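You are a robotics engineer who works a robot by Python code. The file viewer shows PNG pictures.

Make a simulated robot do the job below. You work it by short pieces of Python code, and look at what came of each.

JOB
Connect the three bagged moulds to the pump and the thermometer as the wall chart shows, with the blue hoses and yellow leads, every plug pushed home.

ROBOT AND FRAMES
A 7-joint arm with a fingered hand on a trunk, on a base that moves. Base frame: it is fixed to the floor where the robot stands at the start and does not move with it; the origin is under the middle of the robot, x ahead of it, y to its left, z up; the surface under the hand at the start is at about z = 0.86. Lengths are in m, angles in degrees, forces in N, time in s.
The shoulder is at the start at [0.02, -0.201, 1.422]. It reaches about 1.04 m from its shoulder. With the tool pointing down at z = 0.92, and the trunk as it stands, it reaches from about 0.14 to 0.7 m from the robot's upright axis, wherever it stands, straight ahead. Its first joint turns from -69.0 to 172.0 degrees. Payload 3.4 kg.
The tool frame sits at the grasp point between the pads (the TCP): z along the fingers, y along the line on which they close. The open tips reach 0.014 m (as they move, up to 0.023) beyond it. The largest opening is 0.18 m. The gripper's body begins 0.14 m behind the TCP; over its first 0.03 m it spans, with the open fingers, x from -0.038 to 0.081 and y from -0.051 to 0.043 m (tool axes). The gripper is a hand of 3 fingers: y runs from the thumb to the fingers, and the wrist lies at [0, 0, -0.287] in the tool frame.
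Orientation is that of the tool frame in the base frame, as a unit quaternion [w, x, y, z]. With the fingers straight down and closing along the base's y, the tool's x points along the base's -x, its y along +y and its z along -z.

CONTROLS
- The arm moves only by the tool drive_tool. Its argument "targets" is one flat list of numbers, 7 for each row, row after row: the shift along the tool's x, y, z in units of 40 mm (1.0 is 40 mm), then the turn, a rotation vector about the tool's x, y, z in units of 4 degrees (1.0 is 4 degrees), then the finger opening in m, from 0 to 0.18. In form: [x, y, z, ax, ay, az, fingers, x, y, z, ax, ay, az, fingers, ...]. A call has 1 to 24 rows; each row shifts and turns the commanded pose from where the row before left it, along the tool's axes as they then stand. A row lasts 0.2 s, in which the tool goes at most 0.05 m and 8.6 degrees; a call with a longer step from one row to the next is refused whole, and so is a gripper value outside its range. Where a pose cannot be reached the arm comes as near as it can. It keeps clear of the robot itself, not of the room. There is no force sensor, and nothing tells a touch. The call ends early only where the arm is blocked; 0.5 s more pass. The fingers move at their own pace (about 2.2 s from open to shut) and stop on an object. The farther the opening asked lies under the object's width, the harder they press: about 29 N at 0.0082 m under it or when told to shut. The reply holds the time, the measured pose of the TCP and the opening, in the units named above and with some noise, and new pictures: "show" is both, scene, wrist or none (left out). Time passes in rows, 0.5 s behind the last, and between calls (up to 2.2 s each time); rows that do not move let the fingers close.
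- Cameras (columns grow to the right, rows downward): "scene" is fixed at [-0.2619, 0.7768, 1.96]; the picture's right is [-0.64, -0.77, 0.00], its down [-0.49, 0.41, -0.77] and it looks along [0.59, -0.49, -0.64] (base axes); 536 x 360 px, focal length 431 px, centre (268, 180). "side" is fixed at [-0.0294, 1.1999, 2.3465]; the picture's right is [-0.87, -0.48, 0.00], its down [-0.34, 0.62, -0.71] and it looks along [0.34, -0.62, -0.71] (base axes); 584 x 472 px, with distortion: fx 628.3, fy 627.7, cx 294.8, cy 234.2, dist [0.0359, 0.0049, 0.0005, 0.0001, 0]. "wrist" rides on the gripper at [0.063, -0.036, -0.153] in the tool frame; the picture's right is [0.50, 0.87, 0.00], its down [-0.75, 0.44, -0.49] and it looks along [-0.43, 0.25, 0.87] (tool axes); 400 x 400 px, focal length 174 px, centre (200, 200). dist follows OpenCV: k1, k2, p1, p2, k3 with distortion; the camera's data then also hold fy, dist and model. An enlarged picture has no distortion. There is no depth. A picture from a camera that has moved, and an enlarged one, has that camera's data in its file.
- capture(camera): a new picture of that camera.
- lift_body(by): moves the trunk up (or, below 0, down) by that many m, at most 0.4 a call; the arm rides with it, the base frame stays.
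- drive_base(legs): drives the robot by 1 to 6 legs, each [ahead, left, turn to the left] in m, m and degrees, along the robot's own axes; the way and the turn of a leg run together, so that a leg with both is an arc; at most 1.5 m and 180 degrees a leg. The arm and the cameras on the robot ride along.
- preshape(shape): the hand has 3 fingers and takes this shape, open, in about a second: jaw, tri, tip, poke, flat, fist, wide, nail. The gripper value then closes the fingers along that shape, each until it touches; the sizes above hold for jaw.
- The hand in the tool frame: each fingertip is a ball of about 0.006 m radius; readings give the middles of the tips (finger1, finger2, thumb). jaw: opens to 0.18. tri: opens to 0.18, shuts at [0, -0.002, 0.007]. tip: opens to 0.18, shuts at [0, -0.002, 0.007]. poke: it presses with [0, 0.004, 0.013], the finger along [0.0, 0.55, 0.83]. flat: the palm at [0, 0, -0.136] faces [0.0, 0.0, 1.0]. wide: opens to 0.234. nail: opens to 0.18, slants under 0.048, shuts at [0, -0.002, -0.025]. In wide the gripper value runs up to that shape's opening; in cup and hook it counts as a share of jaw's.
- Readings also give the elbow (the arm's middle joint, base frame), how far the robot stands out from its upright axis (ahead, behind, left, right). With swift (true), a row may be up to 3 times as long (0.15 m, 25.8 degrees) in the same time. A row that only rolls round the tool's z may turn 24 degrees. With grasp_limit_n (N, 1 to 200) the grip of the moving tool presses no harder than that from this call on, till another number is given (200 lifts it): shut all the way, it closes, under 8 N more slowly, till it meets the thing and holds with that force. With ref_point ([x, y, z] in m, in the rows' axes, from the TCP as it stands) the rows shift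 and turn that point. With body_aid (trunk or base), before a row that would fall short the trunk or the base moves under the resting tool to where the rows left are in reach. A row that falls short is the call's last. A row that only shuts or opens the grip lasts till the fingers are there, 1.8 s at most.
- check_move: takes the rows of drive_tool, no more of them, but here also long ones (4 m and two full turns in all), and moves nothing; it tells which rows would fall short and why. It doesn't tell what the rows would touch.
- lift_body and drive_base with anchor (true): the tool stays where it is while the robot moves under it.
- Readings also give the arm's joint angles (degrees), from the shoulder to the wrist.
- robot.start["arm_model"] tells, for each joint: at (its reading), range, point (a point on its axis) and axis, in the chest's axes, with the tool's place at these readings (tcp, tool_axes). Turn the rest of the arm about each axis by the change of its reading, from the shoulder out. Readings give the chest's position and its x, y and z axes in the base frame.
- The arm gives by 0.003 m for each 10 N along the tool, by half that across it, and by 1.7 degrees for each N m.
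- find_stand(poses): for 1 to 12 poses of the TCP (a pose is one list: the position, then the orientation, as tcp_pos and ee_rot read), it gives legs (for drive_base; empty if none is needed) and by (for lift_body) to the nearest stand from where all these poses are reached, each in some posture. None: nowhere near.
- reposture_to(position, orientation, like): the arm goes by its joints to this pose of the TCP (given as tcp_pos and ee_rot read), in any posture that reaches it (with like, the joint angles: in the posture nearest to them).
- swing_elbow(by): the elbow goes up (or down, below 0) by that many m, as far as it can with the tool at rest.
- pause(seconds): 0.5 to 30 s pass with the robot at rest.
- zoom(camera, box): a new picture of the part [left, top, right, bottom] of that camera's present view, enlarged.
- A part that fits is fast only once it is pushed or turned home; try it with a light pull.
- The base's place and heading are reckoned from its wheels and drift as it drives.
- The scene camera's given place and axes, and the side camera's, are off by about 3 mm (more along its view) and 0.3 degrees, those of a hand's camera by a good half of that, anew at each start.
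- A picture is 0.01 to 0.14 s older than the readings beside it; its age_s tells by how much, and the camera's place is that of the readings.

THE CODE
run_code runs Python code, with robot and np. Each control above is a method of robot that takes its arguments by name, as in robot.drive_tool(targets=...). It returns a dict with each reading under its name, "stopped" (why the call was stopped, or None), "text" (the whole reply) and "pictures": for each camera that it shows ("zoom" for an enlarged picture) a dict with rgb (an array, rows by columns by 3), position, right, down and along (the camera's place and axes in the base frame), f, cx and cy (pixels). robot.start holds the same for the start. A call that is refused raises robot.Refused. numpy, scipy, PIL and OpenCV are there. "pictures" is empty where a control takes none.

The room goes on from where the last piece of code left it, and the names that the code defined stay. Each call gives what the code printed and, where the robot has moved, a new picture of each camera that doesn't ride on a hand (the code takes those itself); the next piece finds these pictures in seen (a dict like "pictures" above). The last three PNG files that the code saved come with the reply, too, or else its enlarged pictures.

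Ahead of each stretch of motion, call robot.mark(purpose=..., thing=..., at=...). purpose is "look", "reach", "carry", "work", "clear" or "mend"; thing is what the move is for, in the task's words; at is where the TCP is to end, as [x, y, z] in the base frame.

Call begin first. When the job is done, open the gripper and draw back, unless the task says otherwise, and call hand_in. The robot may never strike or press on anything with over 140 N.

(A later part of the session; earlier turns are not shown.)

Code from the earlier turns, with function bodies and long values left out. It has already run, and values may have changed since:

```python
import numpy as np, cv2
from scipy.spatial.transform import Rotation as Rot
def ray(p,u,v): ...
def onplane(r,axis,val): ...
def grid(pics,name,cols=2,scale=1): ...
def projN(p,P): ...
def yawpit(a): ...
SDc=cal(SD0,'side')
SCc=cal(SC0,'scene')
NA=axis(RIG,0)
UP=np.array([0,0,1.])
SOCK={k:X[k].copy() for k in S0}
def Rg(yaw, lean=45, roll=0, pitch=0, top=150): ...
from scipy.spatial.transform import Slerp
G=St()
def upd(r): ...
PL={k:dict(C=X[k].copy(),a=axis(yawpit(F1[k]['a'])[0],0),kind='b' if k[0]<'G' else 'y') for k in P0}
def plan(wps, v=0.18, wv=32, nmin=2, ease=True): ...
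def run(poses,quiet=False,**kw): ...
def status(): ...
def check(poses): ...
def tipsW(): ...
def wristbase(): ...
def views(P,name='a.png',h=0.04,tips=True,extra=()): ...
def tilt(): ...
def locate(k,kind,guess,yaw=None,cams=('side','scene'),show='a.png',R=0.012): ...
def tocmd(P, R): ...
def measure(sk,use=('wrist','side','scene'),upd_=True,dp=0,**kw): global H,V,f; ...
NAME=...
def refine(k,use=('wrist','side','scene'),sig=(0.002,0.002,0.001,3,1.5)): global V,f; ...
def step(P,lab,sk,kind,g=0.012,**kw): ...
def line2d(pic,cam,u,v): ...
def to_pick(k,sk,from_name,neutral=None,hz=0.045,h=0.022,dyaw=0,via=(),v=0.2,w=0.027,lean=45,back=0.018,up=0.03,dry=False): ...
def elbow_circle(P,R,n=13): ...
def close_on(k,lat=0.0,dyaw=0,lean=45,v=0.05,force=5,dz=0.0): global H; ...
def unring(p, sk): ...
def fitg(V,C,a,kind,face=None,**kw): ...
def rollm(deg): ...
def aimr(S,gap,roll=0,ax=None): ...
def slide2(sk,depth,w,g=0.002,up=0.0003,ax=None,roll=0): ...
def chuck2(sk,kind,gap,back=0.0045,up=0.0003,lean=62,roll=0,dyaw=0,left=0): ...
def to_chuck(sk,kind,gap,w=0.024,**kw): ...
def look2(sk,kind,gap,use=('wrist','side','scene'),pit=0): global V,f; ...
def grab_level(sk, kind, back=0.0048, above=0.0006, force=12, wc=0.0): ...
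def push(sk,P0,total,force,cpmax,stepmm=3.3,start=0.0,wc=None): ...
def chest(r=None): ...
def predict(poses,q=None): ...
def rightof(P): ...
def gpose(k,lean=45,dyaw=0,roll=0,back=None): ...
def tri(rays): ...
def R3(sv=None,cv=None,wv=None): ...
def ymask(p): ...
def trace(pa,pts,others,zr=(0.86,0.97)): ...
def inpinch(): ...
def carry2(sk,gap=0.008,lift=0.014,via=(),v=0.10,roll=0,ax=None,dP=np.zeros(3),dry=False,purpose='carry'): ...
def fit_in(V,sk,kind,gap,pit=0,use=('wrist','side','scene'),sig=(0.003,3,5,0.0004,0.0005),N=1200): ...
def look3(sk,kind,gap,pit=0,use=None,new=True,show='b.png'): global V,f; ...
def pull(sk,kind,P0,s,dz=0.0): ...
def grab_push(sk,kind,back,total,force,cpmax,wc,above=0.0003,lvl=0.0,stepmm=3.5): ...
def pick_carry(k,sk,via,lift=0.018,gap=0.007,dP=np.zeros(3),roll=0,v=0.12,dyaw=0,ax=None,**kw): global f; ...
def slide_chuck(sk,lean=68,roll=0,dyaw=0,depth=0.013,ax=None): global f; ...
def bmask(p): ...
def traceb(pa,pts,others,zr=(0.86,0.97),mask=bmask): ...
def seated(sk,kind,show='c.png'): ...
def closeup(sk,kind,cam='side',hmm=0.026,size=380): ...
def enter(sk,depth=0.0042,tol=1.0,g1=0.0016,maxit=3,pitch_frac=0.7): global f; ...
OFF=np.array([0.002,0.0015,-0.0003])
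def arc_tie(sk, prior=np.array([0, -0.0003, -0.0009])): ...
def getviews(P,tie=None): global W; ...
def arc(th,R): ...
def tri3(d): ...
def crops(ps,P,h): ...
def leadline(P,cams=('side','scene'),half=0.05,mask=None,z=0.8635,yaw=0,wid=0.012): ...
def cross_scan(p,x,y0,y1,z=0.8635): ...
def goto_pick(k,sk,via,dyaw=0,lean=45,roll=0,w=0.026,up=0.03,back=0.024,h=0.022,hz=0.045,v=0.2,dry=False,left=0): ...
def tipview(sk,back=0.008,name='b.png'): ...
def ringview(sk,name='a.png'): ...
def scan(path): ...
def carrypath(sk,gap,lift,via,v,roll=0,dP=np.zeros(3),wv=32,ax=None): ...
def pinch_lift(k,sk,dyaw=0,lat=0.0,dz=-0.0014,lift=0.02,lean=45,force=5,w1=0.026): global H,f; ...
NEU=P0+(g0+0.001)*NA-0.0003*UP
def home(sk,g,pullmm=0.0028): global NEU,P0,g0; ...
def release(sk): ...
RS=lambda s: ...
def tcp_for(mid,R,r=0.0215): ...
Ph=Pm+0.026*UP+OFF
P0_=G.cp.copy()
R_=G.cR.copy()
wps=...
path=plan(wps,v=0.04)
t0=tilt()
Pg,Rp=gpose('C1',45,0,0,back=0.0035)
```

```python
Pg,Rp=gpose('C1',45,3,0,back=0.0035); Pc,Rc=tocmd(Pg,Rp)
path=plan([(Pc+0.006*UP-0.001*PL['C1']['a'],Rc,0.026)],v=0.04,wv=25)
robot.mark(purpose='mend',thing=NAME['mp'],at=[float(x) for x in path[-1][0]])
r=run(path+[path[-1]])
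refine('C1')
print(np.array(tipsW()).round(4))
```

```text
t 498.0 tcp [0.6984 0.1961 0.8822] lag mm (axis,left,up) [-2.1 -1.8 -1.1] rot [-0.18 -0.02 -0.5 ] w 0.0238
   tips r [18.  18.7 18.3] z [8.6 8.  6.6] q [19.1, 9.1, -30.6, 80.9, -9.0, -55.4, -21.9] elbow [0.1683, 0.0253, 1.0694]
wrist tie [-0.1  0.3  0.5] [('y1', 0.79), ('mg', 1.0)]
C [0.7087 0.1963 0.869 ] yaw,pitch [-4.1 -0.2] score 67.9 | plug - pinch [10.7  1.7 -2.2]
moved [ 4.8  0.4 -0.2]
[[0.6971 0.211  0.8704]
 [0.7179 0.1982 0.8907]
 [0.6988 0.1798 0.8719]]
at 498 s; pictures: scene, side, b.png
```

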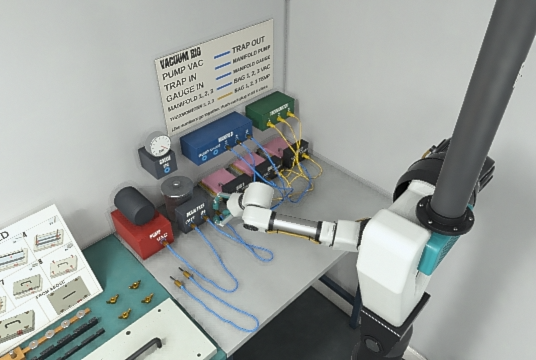

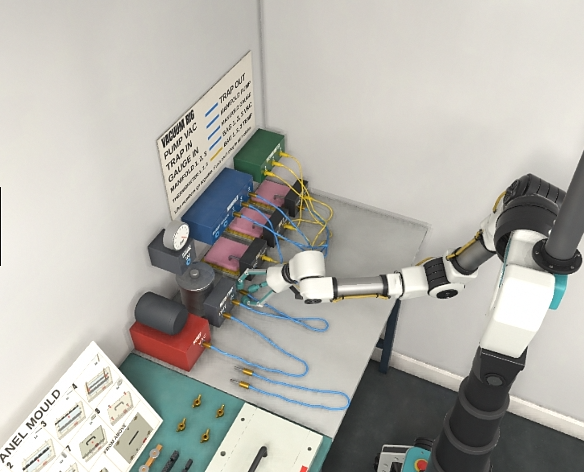

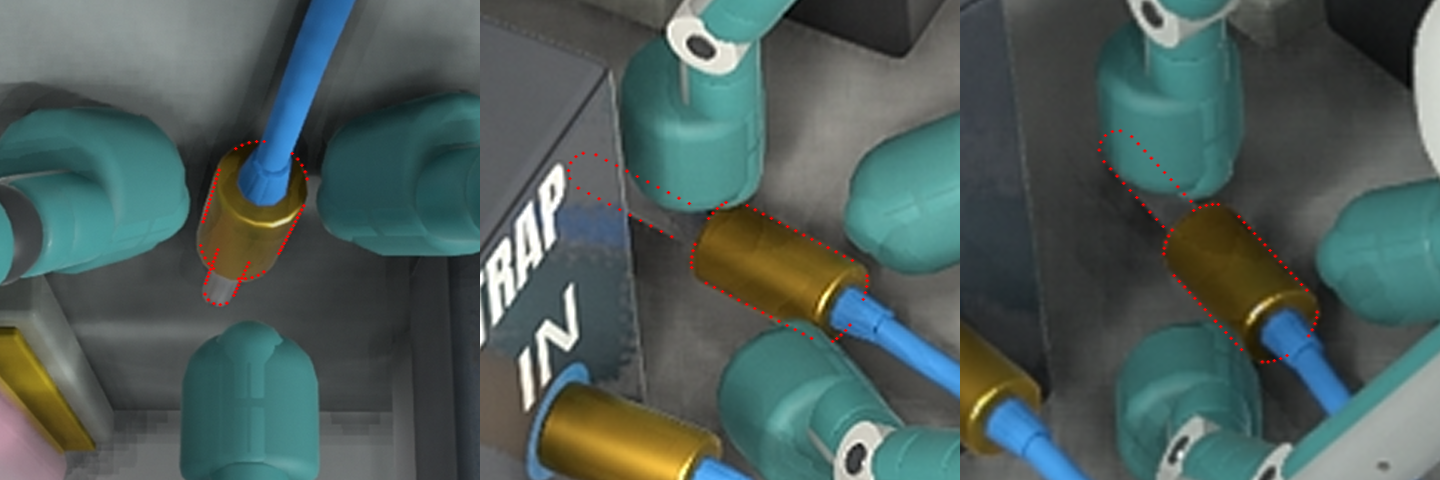

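```python
k='C1'; sk='mp'
Pg,Rp=gpose(k,45,3,0,back=0.0035); Pc,Rc=tocmd(Pg,Rp); dz=-0.0018
path=plan([(Pc+0.0012*UP,Rc,0.0235)],v=0.03,nmin=2)
Pd=Pc+dz*UP
robot.mark(purpose='mend',thing=NAME[sk],at=[float(x) for x in Pd])
t0=tilt(); r=run(path+[(Pd,Rc,0.0225),(Pd,Rc,0.006),(Pd,Rc,0.006)],grasp_limit_n=5); print('tilt',t0,tilt(),'tips z',(np.array(tipsW())[:,2]-0.8694).round(4))
H=dict(C=Rp.T@(PL[k]['C']-Pg+0.001*PL[k]['a']),a=Rp.T@PL[k]['a'],kind='b')
robot.mark(purpose='carry',thing=NAME[sk],at=[float(x) for x in SOCK[sk]-0.05*NA])
r=run(plan([(G.cp+(0.02-dz)*UP,G.cR,G.cw)],v=0.055))
f=measure(None,show='b.png',sig=(0.002,0.002,0.002,4,5)); inpinch()
```

```text
t 500.0 tcp [0.7048 0.1958 0.8767] lag mm (axis,left,up) [-1.7 -2.9  0.6] rot [-0.54 -0.26 -0.57] w 0.0138
   tips r [13.1 10.6 12.3] z [7.3 7.6 7.3] q [20.2, 5.2, -29.6, 75.9, -16.6, -56.2, -14.8] elbow [0.1718, 0.0536, 1.0699]
tilt 0.0028 0.0021 tips z [-0.0019  0.0095 -0.0017]
t 501.2 tcp [0.7049 0.196  0.8952] lag mm (axis,left,up) [-1.6 -2.7 -2.7] rot [-0.43 -0.05 -0.38] w 0.0131
   tips r [14.7  9.6 12.6] z [6.7 6.  7.5] q [20.3, 5.4, -29.4, 79.1, -15.3, -59.3, -16.3] elbow [0.1755, 0.054, 1.0724]
wrist tie [-0.8 -0.4 -1.3] [('y1', 0.79)]
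C [0.7091 0.1969 0.8862] yaw,pitch [-3.5 -3. ] score 55.5 | plug - pinch [ 3.4 -0.4 -1.2]
in hand change [-0.5  1.3 -1.9] lean_eff 48.0 dw [-0.  -0.3  0.3]
   plug-pinch [ 3.9  1.2 -0.7] top finger-plug [ 7.  -0.6 12.9]
at 501 s; pictures: scene, side, b.png
```

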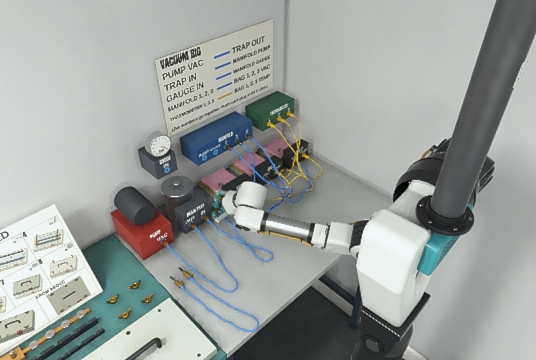

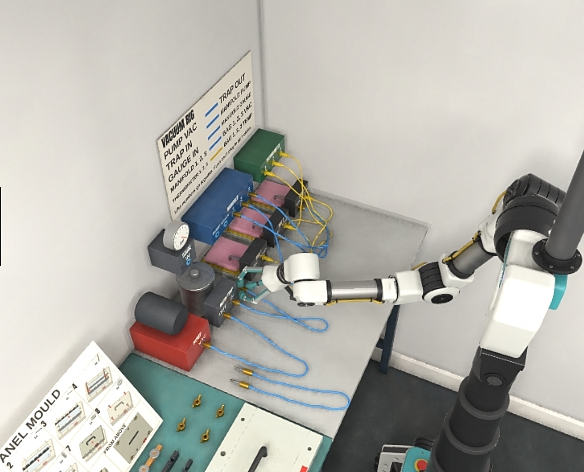

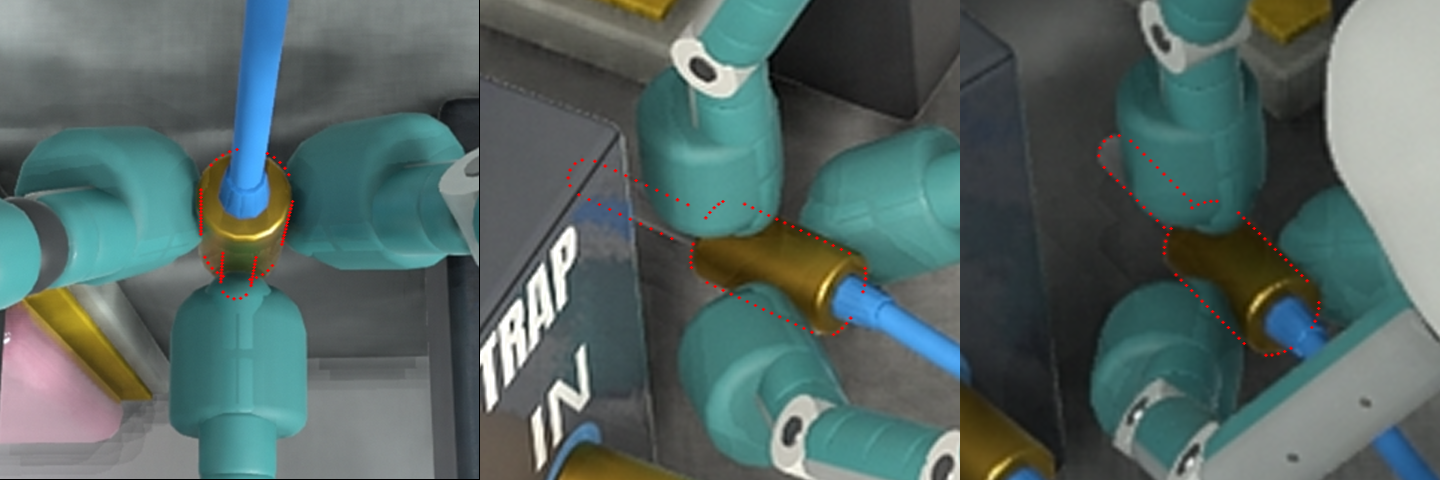

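```python
sk='mp'
path,sc=carrypath(sk,0.007,0.05,[((0.716,0.186,1.02),0.6)],0.10,dP=np.array([.002,.001,.0005]))
robot.mark(purpose='carry',thing=NAME[sk],at=[float(x) for x in path[-1][0]])
r=run(path+[path[-1]])
if G.w>0.0115:
    f=measure(sk,sig=(.003,.002,.002,5,6)); inpinch()
```

```text
11 rows; end [0.755 0.171 1.065] (0.259547, 0.181033, array([ 30.9,  11.6, -25.2,  92.2,   2.4, -72.2, -32.6]), array([0.237, 0.016, 1.111]), array([30.9, 11.6, 29.1, 94.7, 13.6, 72.7, 32.6]))
t 503.8 tcp [0.7529 0.168  1.0631] lag mm (axis,left,up) [-1.9 -2.8 -2. ] rot [-0.07 -0.23 -0.66] w 0.0145
   tips r [13.7  9.6 12.6] z [6.8 6.  7.5] q [30.0, 11.5, -25.4, 93.6, 1.0, -72.8, -31.8] elbow [0.2324, 0.0194, 1.1069]
wrist tie [ 0.4 -0.7 -1.2] [('gauge', 0.62)]
C [0.757  0.1694 1.0538] yaw,pitch [4.3 0.5] score 60.3 | plug - pinch [ 4.2  0.1 -0.2]
tip - socket [-5.7  0.9  1. ] front-socket [-35.7   0.8   0.8]
in hand change [ 0.2 -0.6  0.2] lean_eff 47.8 dw [-0.  -0.1  0. ]
   plug-pinch [ 4.   0.5 -0.7] top finger-plug [ 6.9 -0.1 12.7]
at 504 s; pictures: scene, side, b.png
```

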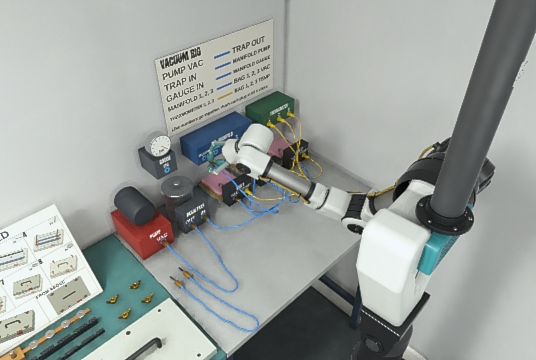

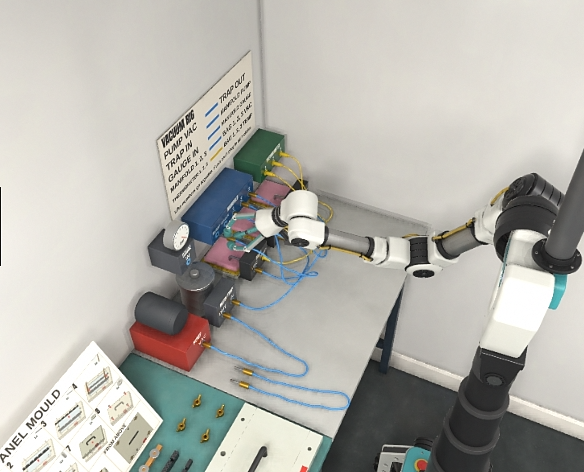

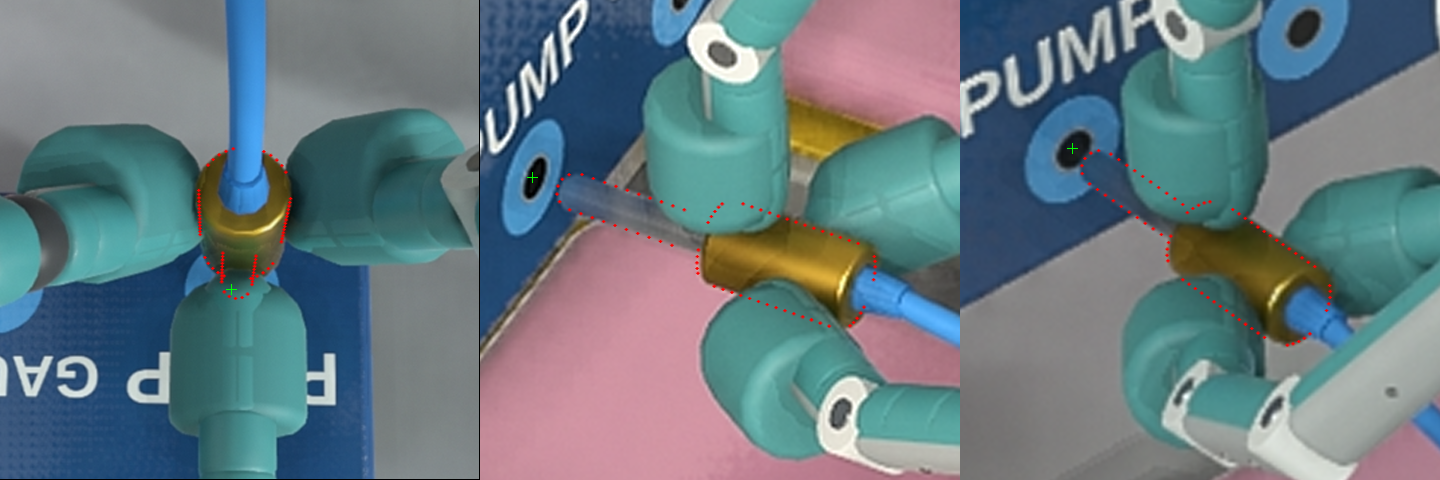

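```python
g=slide_chuck('mp',lean=68,roll=0,depth=0.012)
```

```text
t 505.8 tcp [0.7702 0.1694 1.0629] lag mm (axis,left,up) [-2.3 -2.  -1.9] rot [-0.48 -0.28 -0.34] w 0.0151
   tips r [14.8  9.1 12.6] z [7.1 6.  7.5] q [32.6, 11.0, -25.7, 89.6, 1.7, -71.7, -32.3] elbow [0.2471, 0.0237, 1.1168]
0.003
wrist tie [ 0.  -0.2 -1.1] [('gauge', 1.0)]
C [0.7733 0.1694 1.0537] yaw,pitch [ 0.9 -4.6] score 51.6 | plug - pinch [ 2.2 -1.3 -0.2]
tip - socket [10.4 -2.9 -2.9] front-socket [-19.4  -1.2  -0.5]
in hand change [-2.  -0.9 -0.2] lean_eff 52.1 dw [ 0.  -0.   0.1]
   plug-pinch [ 2.2 -0.2 -0.5] top finger-plug [ 7.4  1.3 13.1]
t 508.5 tcp [0.7596 0.1681 1.0535] lag mm (axis,left,up) [-2.2 -2.7 -1.5] rot [-0.34 -0.11 -0.26] w 0.0257
   tips r [19.1 19.9 19.6] z [7.  6.2 6.7] q [19.0, 9.5, -24.0, 90.2, -21.5, -45.2, -19.8] elbow [0.1695, 0.0179, 1.0676]
[0.801, 0.278, 0.256, 0.327]
wrist tie [ 0.6 -1.2 -1.1] [('gauge', 0.62), ('m3', 0.54)]
gap 20.1 yaw,pit [3.7 0.9] mouth [-0.2 -0.5] score 53.5 | centroid along -6.8 off plug [-0.2 -0.5] off socket [-0.1 -1.7] cmd-meas [2.3 2.  0.9] tilt 0.0028
at 508 s; pictures: scene, side, a.png, b.png
```

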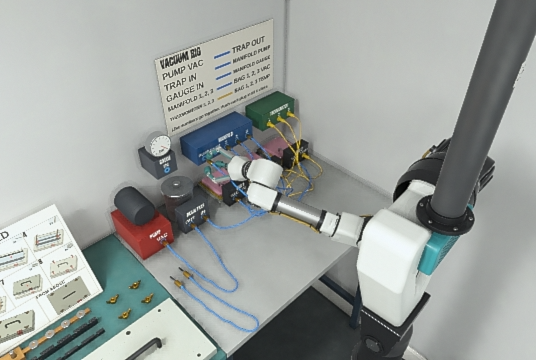

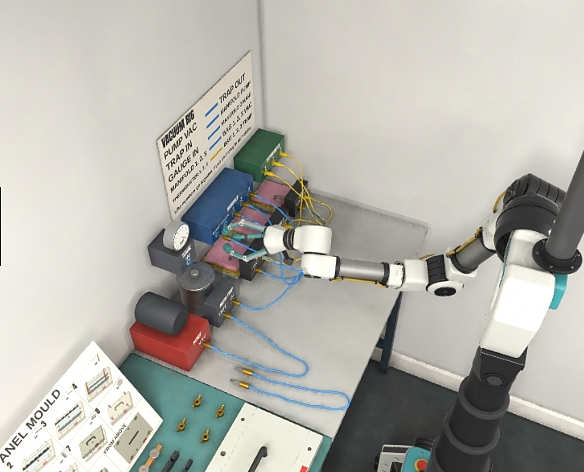

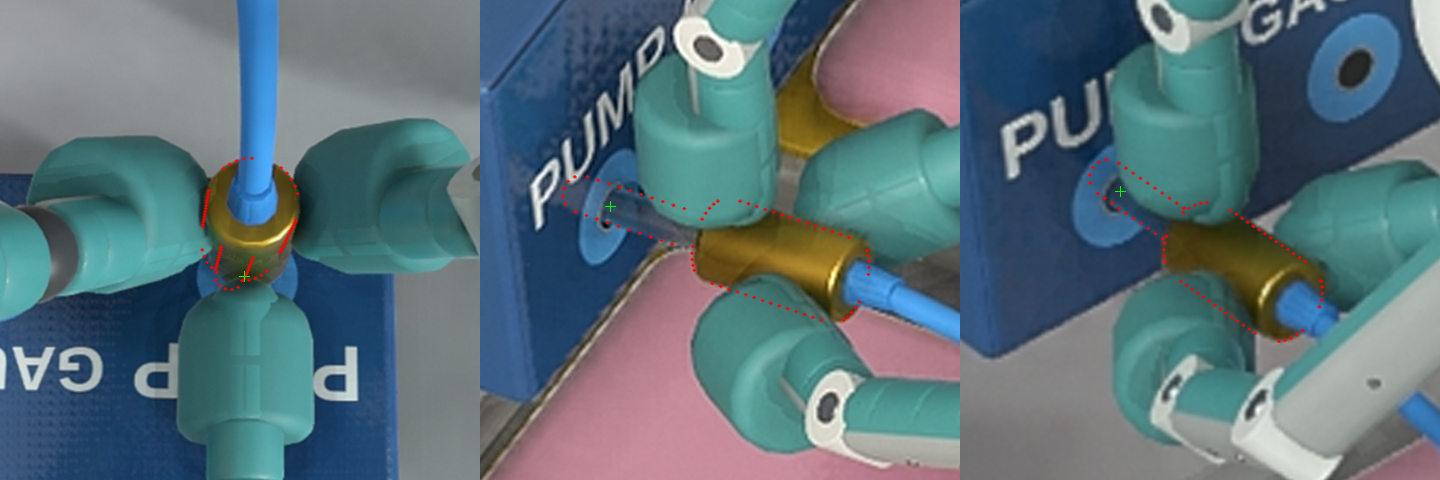

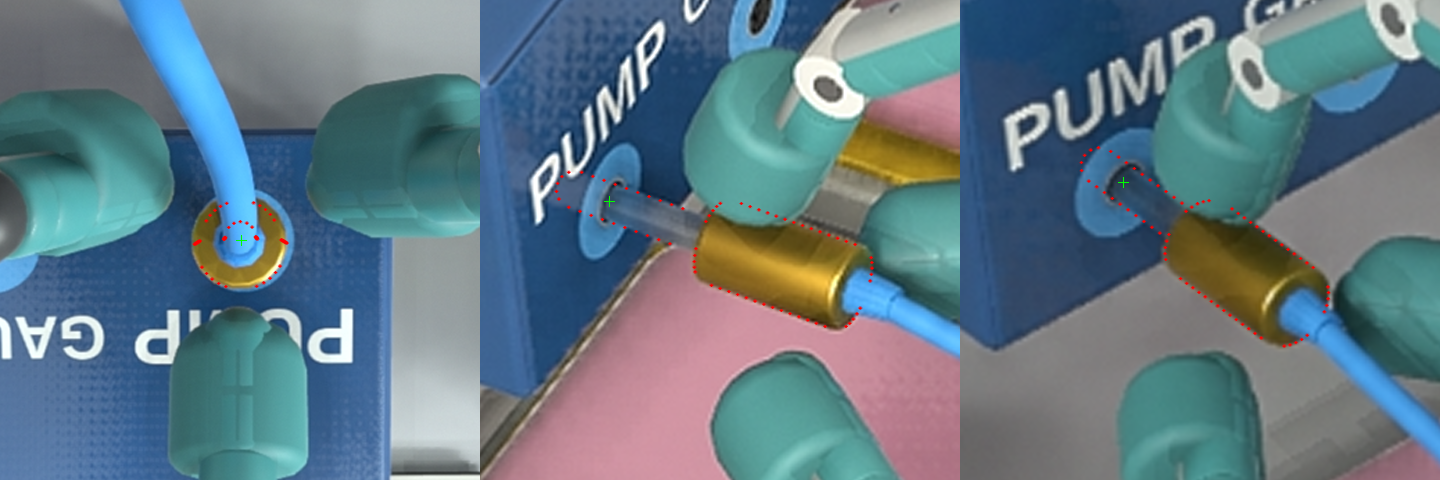

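```python
g=home('mp',g)
```

```text
t 511.9 tcp [0.7846 0.17   1.0551] lag mm (axis,left,up) [-9.7 -1.5 -0.4] rot [-0.25 -0.13 -0.2 ] w 0.0209
   tips r [11.3  8.5 11.7] z [5.  3.9 3.2] q [23.0, 8.9, -24.0, 84.4, -20.3, -43.1, -19.8] elbow [0.1903, 0.0263, 1.0791]
wrist tie [ 0.3 -0.8 -1.4] [('gauge', 1.0), ('m3', 0.6)]
gap 1.0 yaw,pit [ 5.1 -0.8] mouth [-0.1  0.2] score 43.8 | centroid along -1.0 off plug [-0.3  0.5] off socket [-0.6  0.9] cmd-meas [10.   1.4 -1.2] tilt -0.0007
wrist tie [ 0.3 -1.4 -0.8] [('m2', 0.44), ('gauge', 1.0), ('m3', 0.6)]
gap 0.8 yaw,pit [ 2.9 -0.6] mouth [-0.7 -0.2] score 42.2 | centroid along -3.1 off plug [-0.2  0.3] off socket [-0.6  0.3] cmd-meas [-2.   2.6  0.2] tilt 0.0038
pull tilt 0.001
at 513 s; pictures: scene, side, a.png, b.png
```

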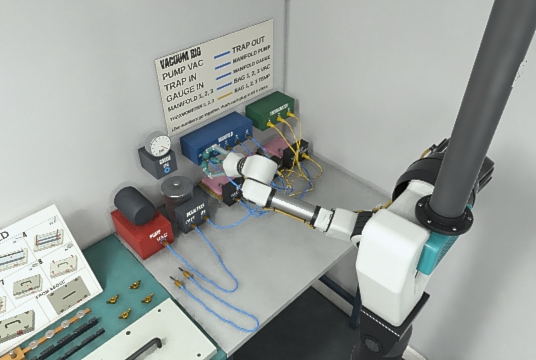

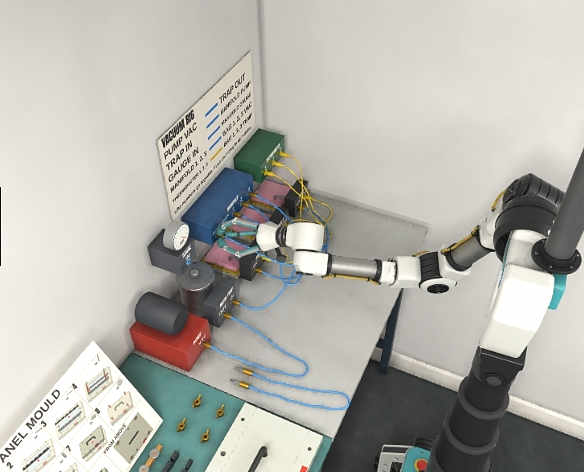

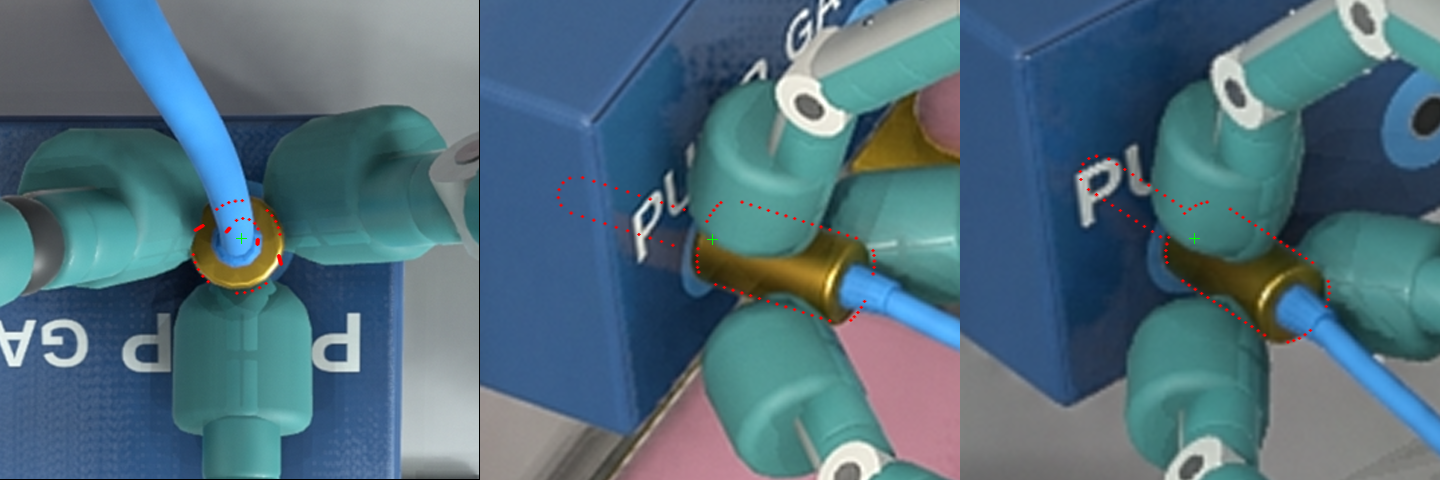

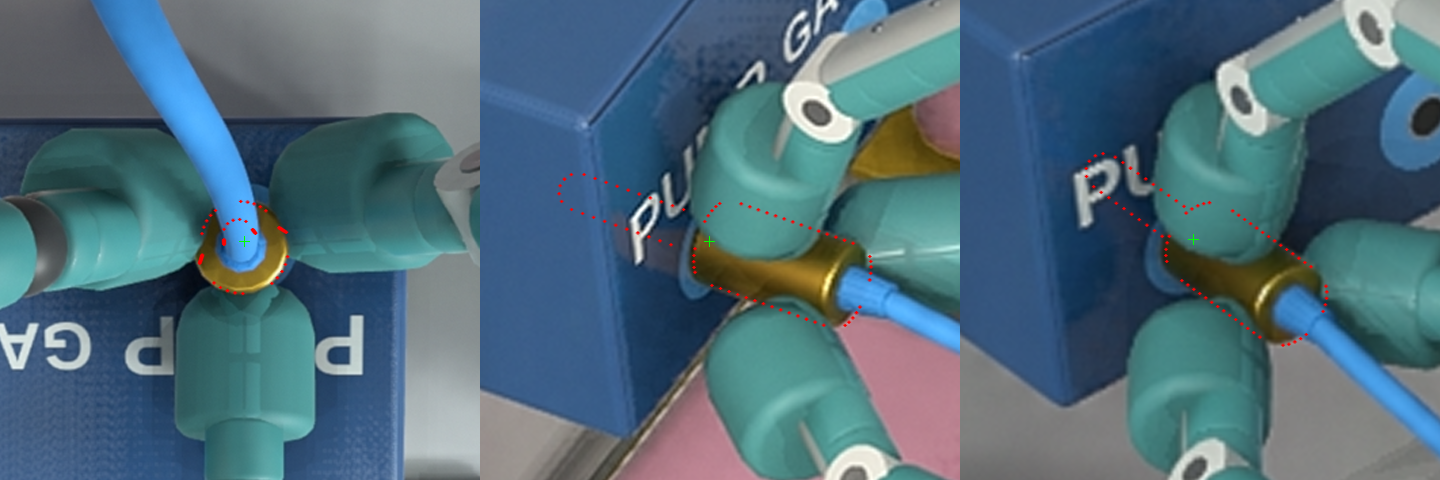

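```python
f=locate('A1','b',(0.536,0.467),yaw=9,show='a.png')
f=locate('A2','b',(0.549,0.429),yaw=8,show='b.png')
P=np.array([0.50,0.42,0.87])
ims=[]
for c,b in (('side',SDc),('scene',SCc)):
    u=projN(b,P[None])[0]; h=95 if c=='side' else 80
    box=[int(u[0]-h),int(u[1]-h),int(u[0]+h),int(u[1]+h)]
    z=robot.zoom(camera=c,box=box)['pictures']['zoom']; ims.append(cv2.resize(z['rgb'],(760,760),interpolation=cv2.INTER_CUBIC))
grid(ims,'c.png',2)
```

```text
A1 [0.5355 0.4673 0.8694] 7.8 [67, 69]
A2 [0.5484 0.4291 0.8694] 6.8 [67, 65]
Traceback (most recent call last):
  File "code289", line 8, in <module>
    z=robot.zoom(camera=c,box=box)['pictures']['zoom']; ims.append(cv2.resize(z['rgb'],(760,760),interpolation=cv2.INTER_CUBIC))
      ~~~~~~~~~~^^^^^^^^^^^^^^^^^^
Refused: 363 is not a number from 0 to 360
at 513 s; pictures: a.png, b.png
```

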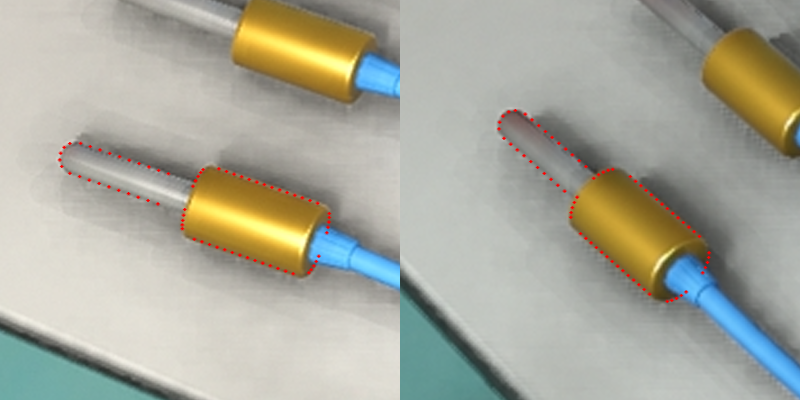

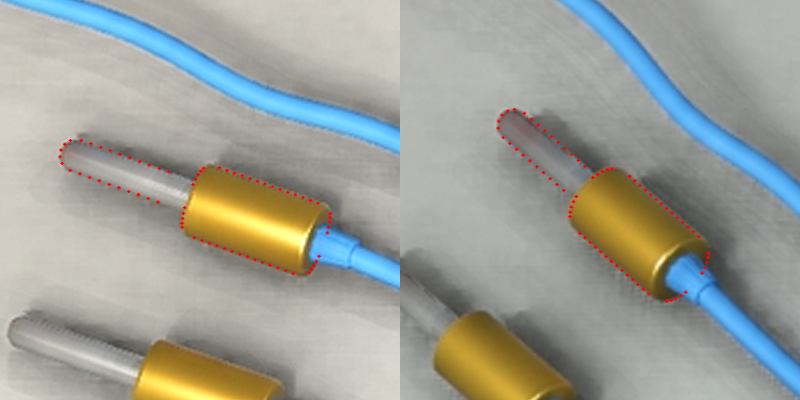

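```python
z1=robot.zoom(camera='side',box=[130,210,370,450])['pictures']['zoom']
z2=robot.zoom(camera='scene',box=[100,150,310,360])['pictures']['zoom']
grid([cv2.resize(z['rgb'],(780,780),interpolation=cv2.INTER_CUBIC) for z in (z1,z2)],'c.png',2)
print(SOCK['gauge'],SOCK['mg'])
```

```text
[0.79491987 0.32140044 1.0828531 ] [0.80919293 0.12229694 1.05302051]
at 513 s; pictures: c.png
```

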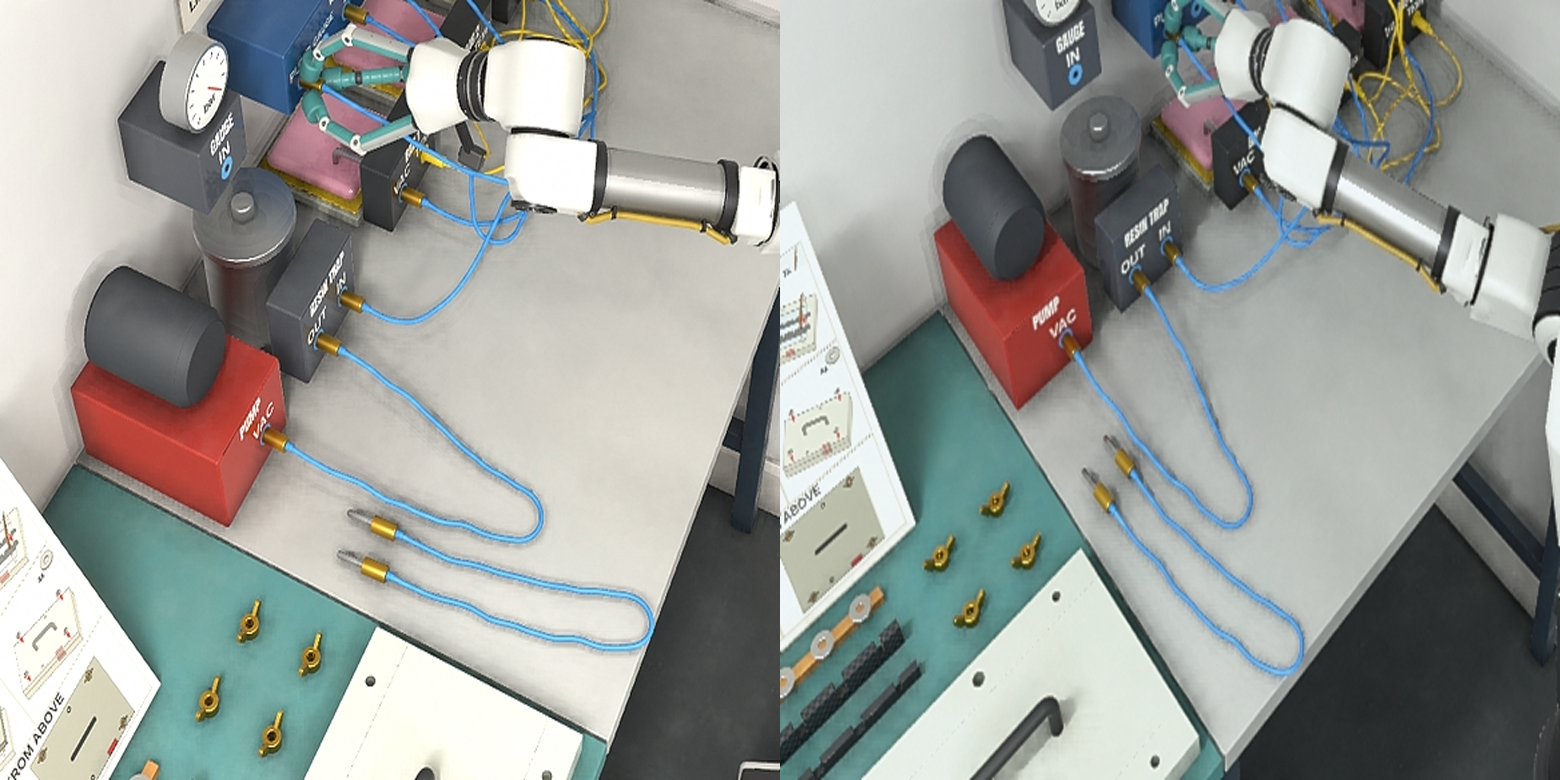

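```python
Pg,Rp=gpose('A1',45,0,0); Ph=Pg+0.022*UP-0.006*PL['A1']['a']+OFF
Rs=Slerp([0,1],Rot.from_matrix([G.cR,Rp]))
p1=G.cp+0.03*UP-0.024*NA
wps=[(p1,Rs([0.1]).as_matrix()[0],0.026),(np.array([0.69,0.24,1.09]),Rs([0.4]).as_matrix()[0],0.026),(np.array([0.57,0.42,1.0]),Rs([0.8]).as_matrix()[0],0.026),(Ph+0.023*UP,Rs([0.95]).as_matrix()[0],0.026),(Ph,Rp,0.026)]
path=plan(wps,v=0.2); print(scan(path)); check(path)
Rq=Rg(np.radians(4.1),47,0); Pq=SOCK['gauge']-0.05*NA+0.011*UP
Rq2=Rg(np.radians(4.1),68,0); Pq2=SOCK['gauge']-0.015*NA+0.002*UP
p2=path+[(Pg,Rp,0.02),(np.array([0.64,0.39,1.03]),Rq,0.02),(Pq,Rq,0.02),(Pq2,Rq2,0.02)]
for i in range(len(path)-1,len(p2)): print(scan(p2[:i+1])[2:4])
check(p2)
print([ (j['range']) for j in robot.start['arm_model']['joints']] if 'joints' in robot.start['arm_model'] else robot.start['arm_model'])
```

```text
(0.26027300000000003, 0.174586, array([ 12. , -12.4, -48.8,  78.1, -35. , -67.2,  -4. ]), array([0.094, 0.169, 1.064]), array([ 22.1,  12.6,  48.9, 104.1,  35.6,  74.9,  24.5]))
14 rows; every row is in reach
fingertips at the last pose, as now bent (base frame): [[0.528, 0.476, 0.888], [0.539, 0.468, 0.899], [0.529, 0.456, 0.889]]
(array([ 12. , -12.4, -48.8,  78.1, -35. , -67.2,  -4. ]), array([0.094, 0.169, 1.064]))
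(array([ 12.4, -12.1, -48.8,  74.4, -35.4, -64.2,  -1.7]), array([0.097, 0.167, 1.064]))
(array([ 23.7, -10.8, -38. ,  87. , -25.2, -77.2, -17.6]), array([0.171, 0.165, 1.089]))
(array([ 36.6,  -6.8, -28.4,  81.5, -13.7, -77.1, -26.8]), array([0.25 , 0.145, 1.133]))
(array([ 29.5,  -3.7, -31.3,  75. , -33.7, -48.9, -10.6]), array([0.217, 0.121, 1.102]))
18 rows; every row is in reach
fingertips at the last pose, as now bent (base frame): [[0.782, 0.328, 1.075], [0.787, 0.32, 1.09], [0.781, 0.309, 1.076]]
{'at': [37.6, 15.2, -35.27, 92.78, 34.82, -114.49, -51.34], 'range': [[-66.0, 170.0], [-23.0, 147.0], [-147.0, 147.0], [2.0, 144.0], [-164.0, 164.0], [-115.0, 115.0], [-172.0, 172.0]], 'point': [[0.0159, -0.1217, 0.001], [0.0159, -0.1966, 0.0012], [0.0841, -0.2272, -0.0868], [0.267, -0.2805, -0.2799], [0.3677, -0.2232, -0.2566], [0.5803, -0.1373, -0.1558], [0.5805, -0.1375, -0.2108]], 'axis': [[0.0, -1.0, 0.0031], [-0.7905, -0.0019, -0.6124], [0.591, -0.2644, -0.7621], [0.3254, -0.7863, 0.5252], [0.7087, 0.5705, 0.4151], [0.6246, -0.7809, 0.0069], [0.0048, -0.005, -1.0]], 'slides': [False, False, False, False, False, False, False], 'tcp': [0.5817, -0.1387, -0.443], 'tool_axes': [[-1.0, 0.0, -0.0048], [0.0, 1.0, -0.005], [0.0048, -0.005, -1.0]]}
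at 513 s; pictures: scene, side
```

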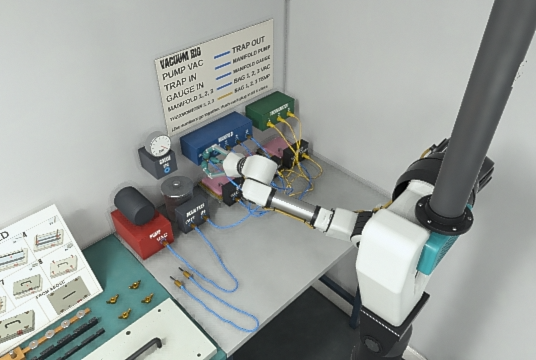

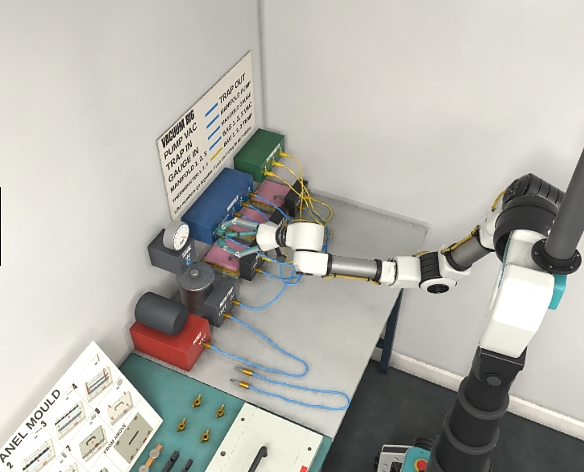

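```python
def tri2(us,uc):
    o1,d1=ray(SDc,*us); o2,d2=ray(SCc,*uc)
    t=np.linalg.lstsq(np.c_[d1,-d2],o2-o1,rcond=None)[0]; a=o1+t[0]*d1; b=o2+t[1]*d2; return ((a+b)/2).round(3),round(np.linalg.norm(a-b),4)
sd=lambda u,v:(130+u*240/780,210+v*240/780); sc_=lambda u,v:(100+(u-780)*210/780,150+v*210/780)
print(tri2(sd(378,628),sc_(1080,549)),tri2(sd(370,681),sc_(1056,596)),tri2(sd(312,655),sc_(1026,553)))
print(onplane(ray(SDc,*sd(340,590)),2,0.862),onplane(ray(SDc,*sd(540,700)),2,0.862))
```

```text
(array([0.528, 0.477, 0.806]), 0.0108) (array([0.516, 0.511, 0.784]), 0.0118) (array([0.577, 0.507, 0.771]), 0.015)
[0.55033707 0.49352649 0.862     ] [0.35901048 0.4991074  0.862     ]
at 513 s; pictures: none, as the robot has not moved
```

```python
release('mp')
r=goto_pick('A1','gauge',via=[((0.722,0.195,1.105),0.3),((0.58,0.41,1.02),0.8)],v=0.22)
refine('A1')
```

```text
Traceback (most recent call last):
  File "code293", line 1, in <module>
    release('mp')
    ~~~~~~~^^^^^^
  File "code263", line 3, in release
    run([(NEU,G.cR.copy(),G.cw),(NEU,G.cR.copy(),0.026)],quiet=True,grasp_limit_n=5)
    ~~~^^^^^^^^^^^^^^^^^^^^^^^^^^^^^^^^^^^^^^^^^^^^^^^^^^^^^^^^^^^^^^^^^^^^^^^^^^^^^
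  File "code19", line 39, in run
    r=robot.drive_tool(targets=torows(ch),**kw); upd(r)
                                                 ~~~^^^
  File "code17", line 7, in upd
    G.r=r; G.p=np.array(r['tcp_pos']); G.R=Rq(r['ee_rot']); G.w=r['width']; G.tips=np.array(r['fingertips']); LOG.append({k:v for k,v in r.items() if k!='pictures'})
                                           ~~^^^^^^^^^^^^^
TypeError: 'numpy.ndarray' object is not callable
at 514 s; pictures: scene, side
```

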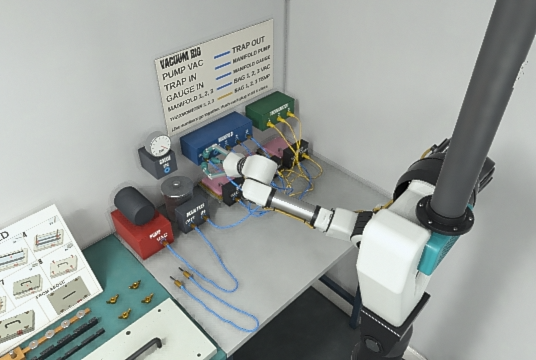

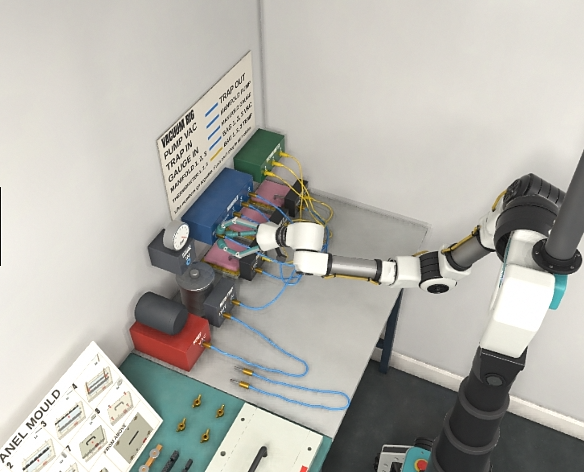

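```python
def Rq(q): return Rot.from_quat([q[1],q[2],q[3],q[0]]).as_matrix()
upd(G.r); G.cp=np.array(NEU); G.cw=0.026
status()
import types,dis
names={'sd','sc_','p1','p2','z1','z2','Pq','Pq2','Rq2','Rh','Pm','Ph','ps','qs','pw','P','k','u','h','b','c','z','box','i','Rs','Pg','Rp','Image','tri2','tcp_for','R_','P0_','Pc','Rc','Pd','dz','t0','sc','wps','path','ims'}
def glob(co):
    s={i.argval for i in dis.get_instructions(co) if i.opname=='LOAD_GLOBAL'}
    for c_ in co.co_consts:
        if isinstance(c_,types.CodeType): s|=glob(c_)
    return s
for n_,f_ in list(globals().items()):
    if isinstance(f_,types.FunctionType) and f_.__code__.co_filename.startswith('code'):
        x_=glob(f_.__code__)&names
        if x_: print(n_,x_)
```

```text
t 514.3 tcp [0.7824 0.1692 1.0545] lag mm (axis,left,up) [-1.2 -3.3 -1.9] rot [-0.45 -0.18 -0.34] w 0.0252
   tips r [14.5 13.2 12.6] z [5.4 4.6 4.8] q [22.2, 9.0, -24.0, 85.8, -20.6, -43.8, -19.8] elbow [0.189, 0.0237, 1.0802]
save {'Image'}
grid {'Image'}
tp {'sc', 'sd'}
R3 {'c'}
tri3 {'qs'}
ringview {'Image'}
RS {'Rs'}
at 514 s; pictures: none, as the robot has not moved
```

```python
r=goto_pick('A1','gauge',via=[((0.722,0.195,1.105),0.3),((0.58,0.41,1.02),0.8)],v=0.22)
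refine('A1')
```

```text
[ 12.7 -12.  -49.6  77.9 -34.3 -67.6  -3.3] [0.097 0.167 1.064] 0.1 [0.327 0.44  1.103] -0.138
t 517.8 tcp [0.5281 0.4648 0.8958] lag mm (axis,left,up) [-0.5 -2.8 -4.1] rot [-0.48 -0.16 -0.15] w 0.0274
   tips r [19.2 19.1 18.8] z [7.2 6.7 7.8] q [12.0, -12.5, -49.0, 77.5, -35.7, -67.3, -3.6] elbow [0.0939, 0.1691, 1.0636]
stands out [0.617, 0.278, 0.256, 0.272]
wrist tie [ 0.1 -0.7  0.7] [('pump', 0.73), ('gauge', 1.0), ('mg', 0.73)]
C [0.5358 0.4673 0.8695] yaw,pitch [7.9 0.1] score 92.0 | plug - pinch [  8.6   1.5 -16.8]
moved [ 0.3 -0.1  0.1]
at 518 s; pictures: scene, side, b.png
```

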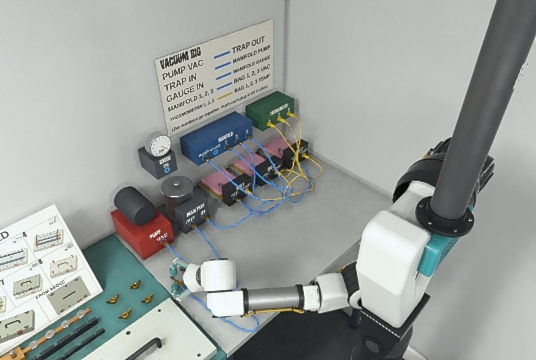

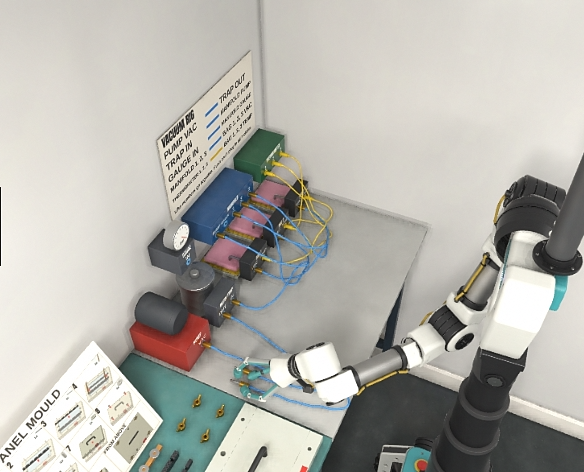

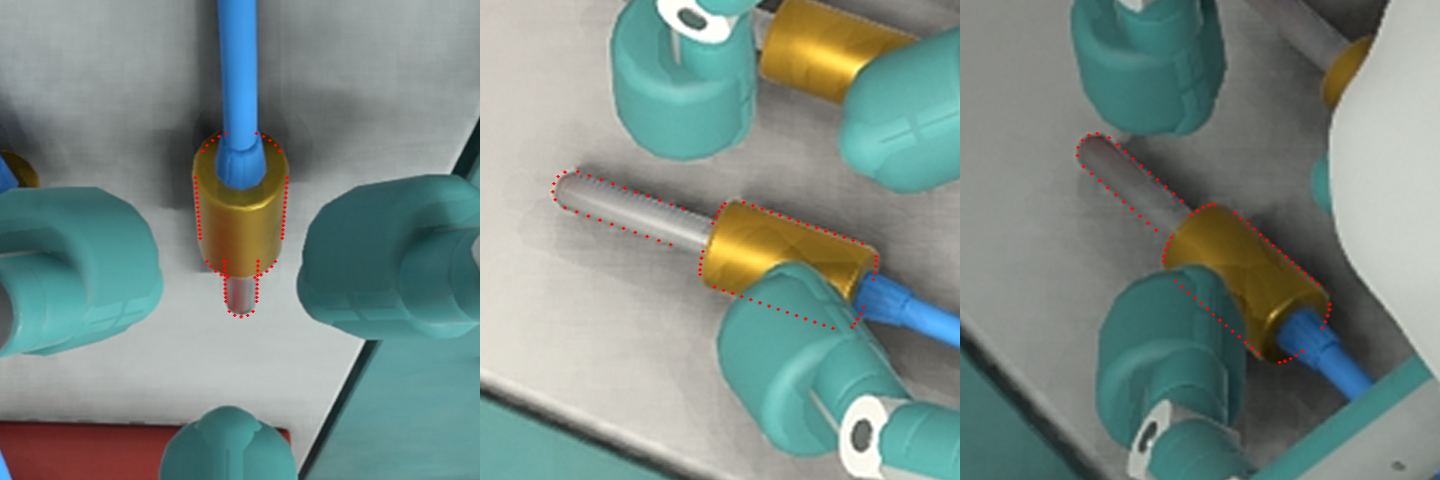

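```python
ok=pinch_lift('A1','gauge',dz=-0.0018); print(ok)
```

```text
t 520.2 tcp [0.5332 0.4679 0.876 ] lag mm (axis,left,up) [ 1.  -1.8 -2.3] rot [-0.3  -0.48 -0.28] w 0.0132
   tips r [13.1  9.6 12.3] z [6.5 6.7 7.2] q [12.5, -12.4, -48.9, 73.7, -36.0, -63.9, -1.0] elbow [0.0978, 0.1699, 1.063]
tilt 0.0019 0.0013 tips z [-0.0019  0.0087 -0.0029]
t 521.4 tcp [0.5326 0.4684 0.8971] lag mm (axis,left,up) [ 0.5 -1.3 -3. ] rot [-0.33 -0.19 -0.38] w 0.0134
   tips r [13.7  9.6 13.1] z [7.3 6.7 7.5] q [12.4, -12.7, -48.6, 76.9, -35.2, -66.5, -3.5] elbow [0.0942, 0.1705, 1.0667]
wrist tie [0.6 0.7 1.4] [('pump', 0.69), ('gauge', 0.6), ('mg', 0.75)]
C [0.5355 0.4694 0.8871] yaw,pitch [ 8.2 -2. ] score 71.6 | plug - pinch [ 2.5  0.4 -0.7]
in hand change [-1.5  0.6 -1.8] lean_eff 46.9 dw [ 0.  -0.1  0.1]
   plug-pinch [ 3.   0.7 -0.7] top finger-plug [ 8.1 -0.8 12.6]
True
at 521 s; pictures: scene, side, b.png
```

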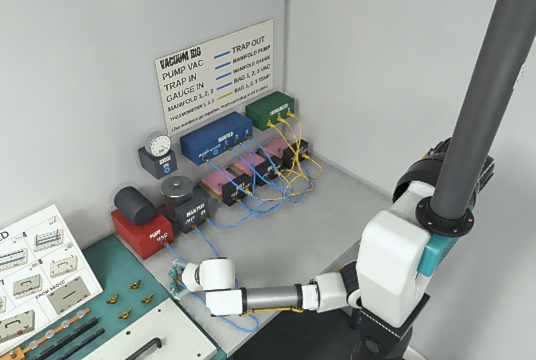

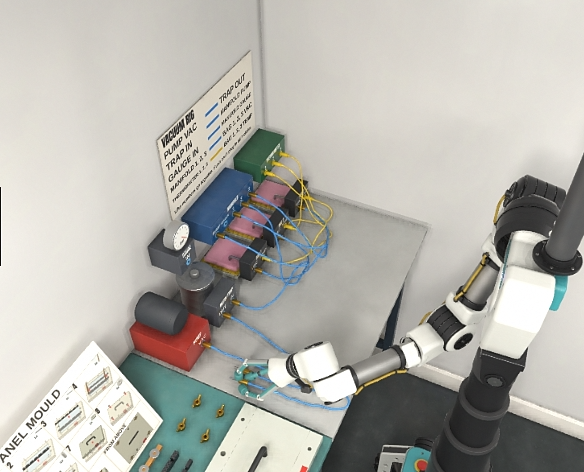

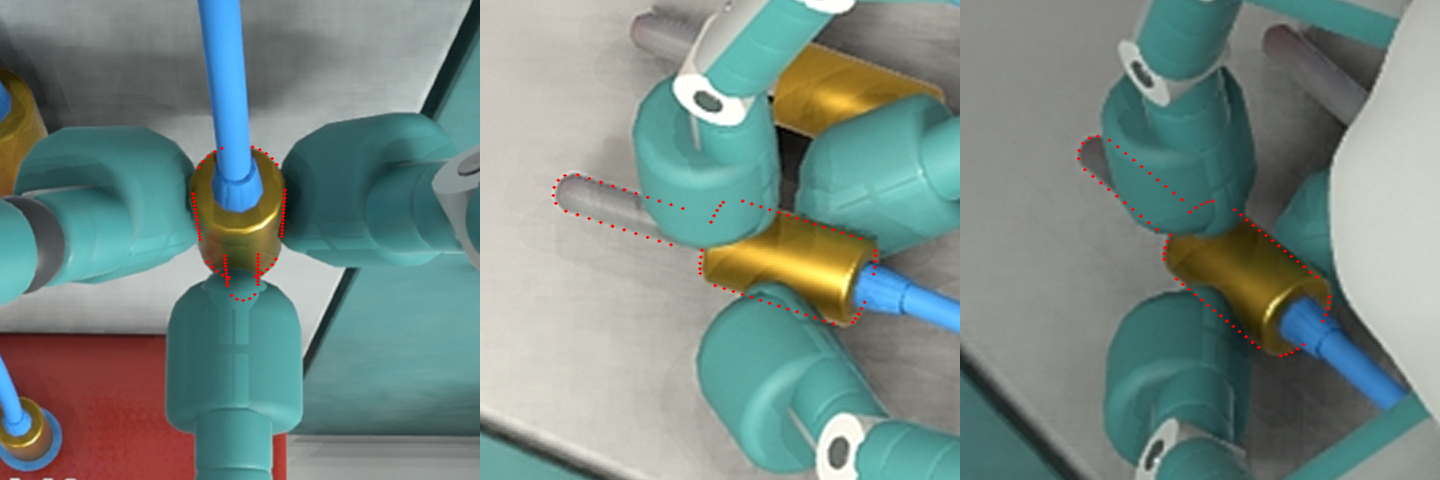

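```python
sk='gauge'
path,sc=carrypath(sk,0.007,0.025,[((0.56,0.385,0.965),0.35),((0.655,0.325,1.07),0.8)],0.13,dP=np.array([.002,.001,.0005]))
robot.mark(purpose='carry',thing=NAME[sk],at=[float(x) for x in path[-1][0]])
r=run(path+[path[-1]])
if G.w>0.0115:
    f=measure(sk,sig=(.003,.002,.002,5,6)); inpinch()
```

```text
16 rows; end [0.743 0.319 1.096] (0.14393, 0.024654, array([ 37.2,  -5.9, -29.3,  81.8, -12.2, -77.6, -25.6]), array([0.252, 0.142, 1.135]), array([37.2, 13. , 47.9, 99.4, 33.6, 82.7, 25.6]))
t 525.6 tcp [0.742  0.3181 1.093 ] lag mm (axis,left,up) [-1.3 -1.1 -3.2] rot [-0.18 -0.19 -0.33] w 0.0136
   tips r [13.7 10.  13.1] z [7.3 5.7 7.5] q [36.3, -6.5, -29.5, 82.6, -13.8, -78.0, -25.4] elbow [0.2498, 0.1418, 1.1326]
wrist tie [-0.1  0.  -0.2] [('mg', 1.0)]
C [0.7447 0.3185 1.0849] yaw,pitch [ 3.9 -0.5] score 59.4 | plug - pinch [ 2.3 -0.1 -1. ]
tip - socket [-7.5  0.6  1.7] front-socket [-37.5   0.7   1.9]
in hand change [-0.2 -0.5 -0.3] lean_eff 47.5 dw [ 0. -0.  0.]
   plug-pinch [ 2.8  0.2 -1. ] top finger-plug [ 8.5 -0.3 13.3]
at 526 s; pictures: scene, side, b.png
```

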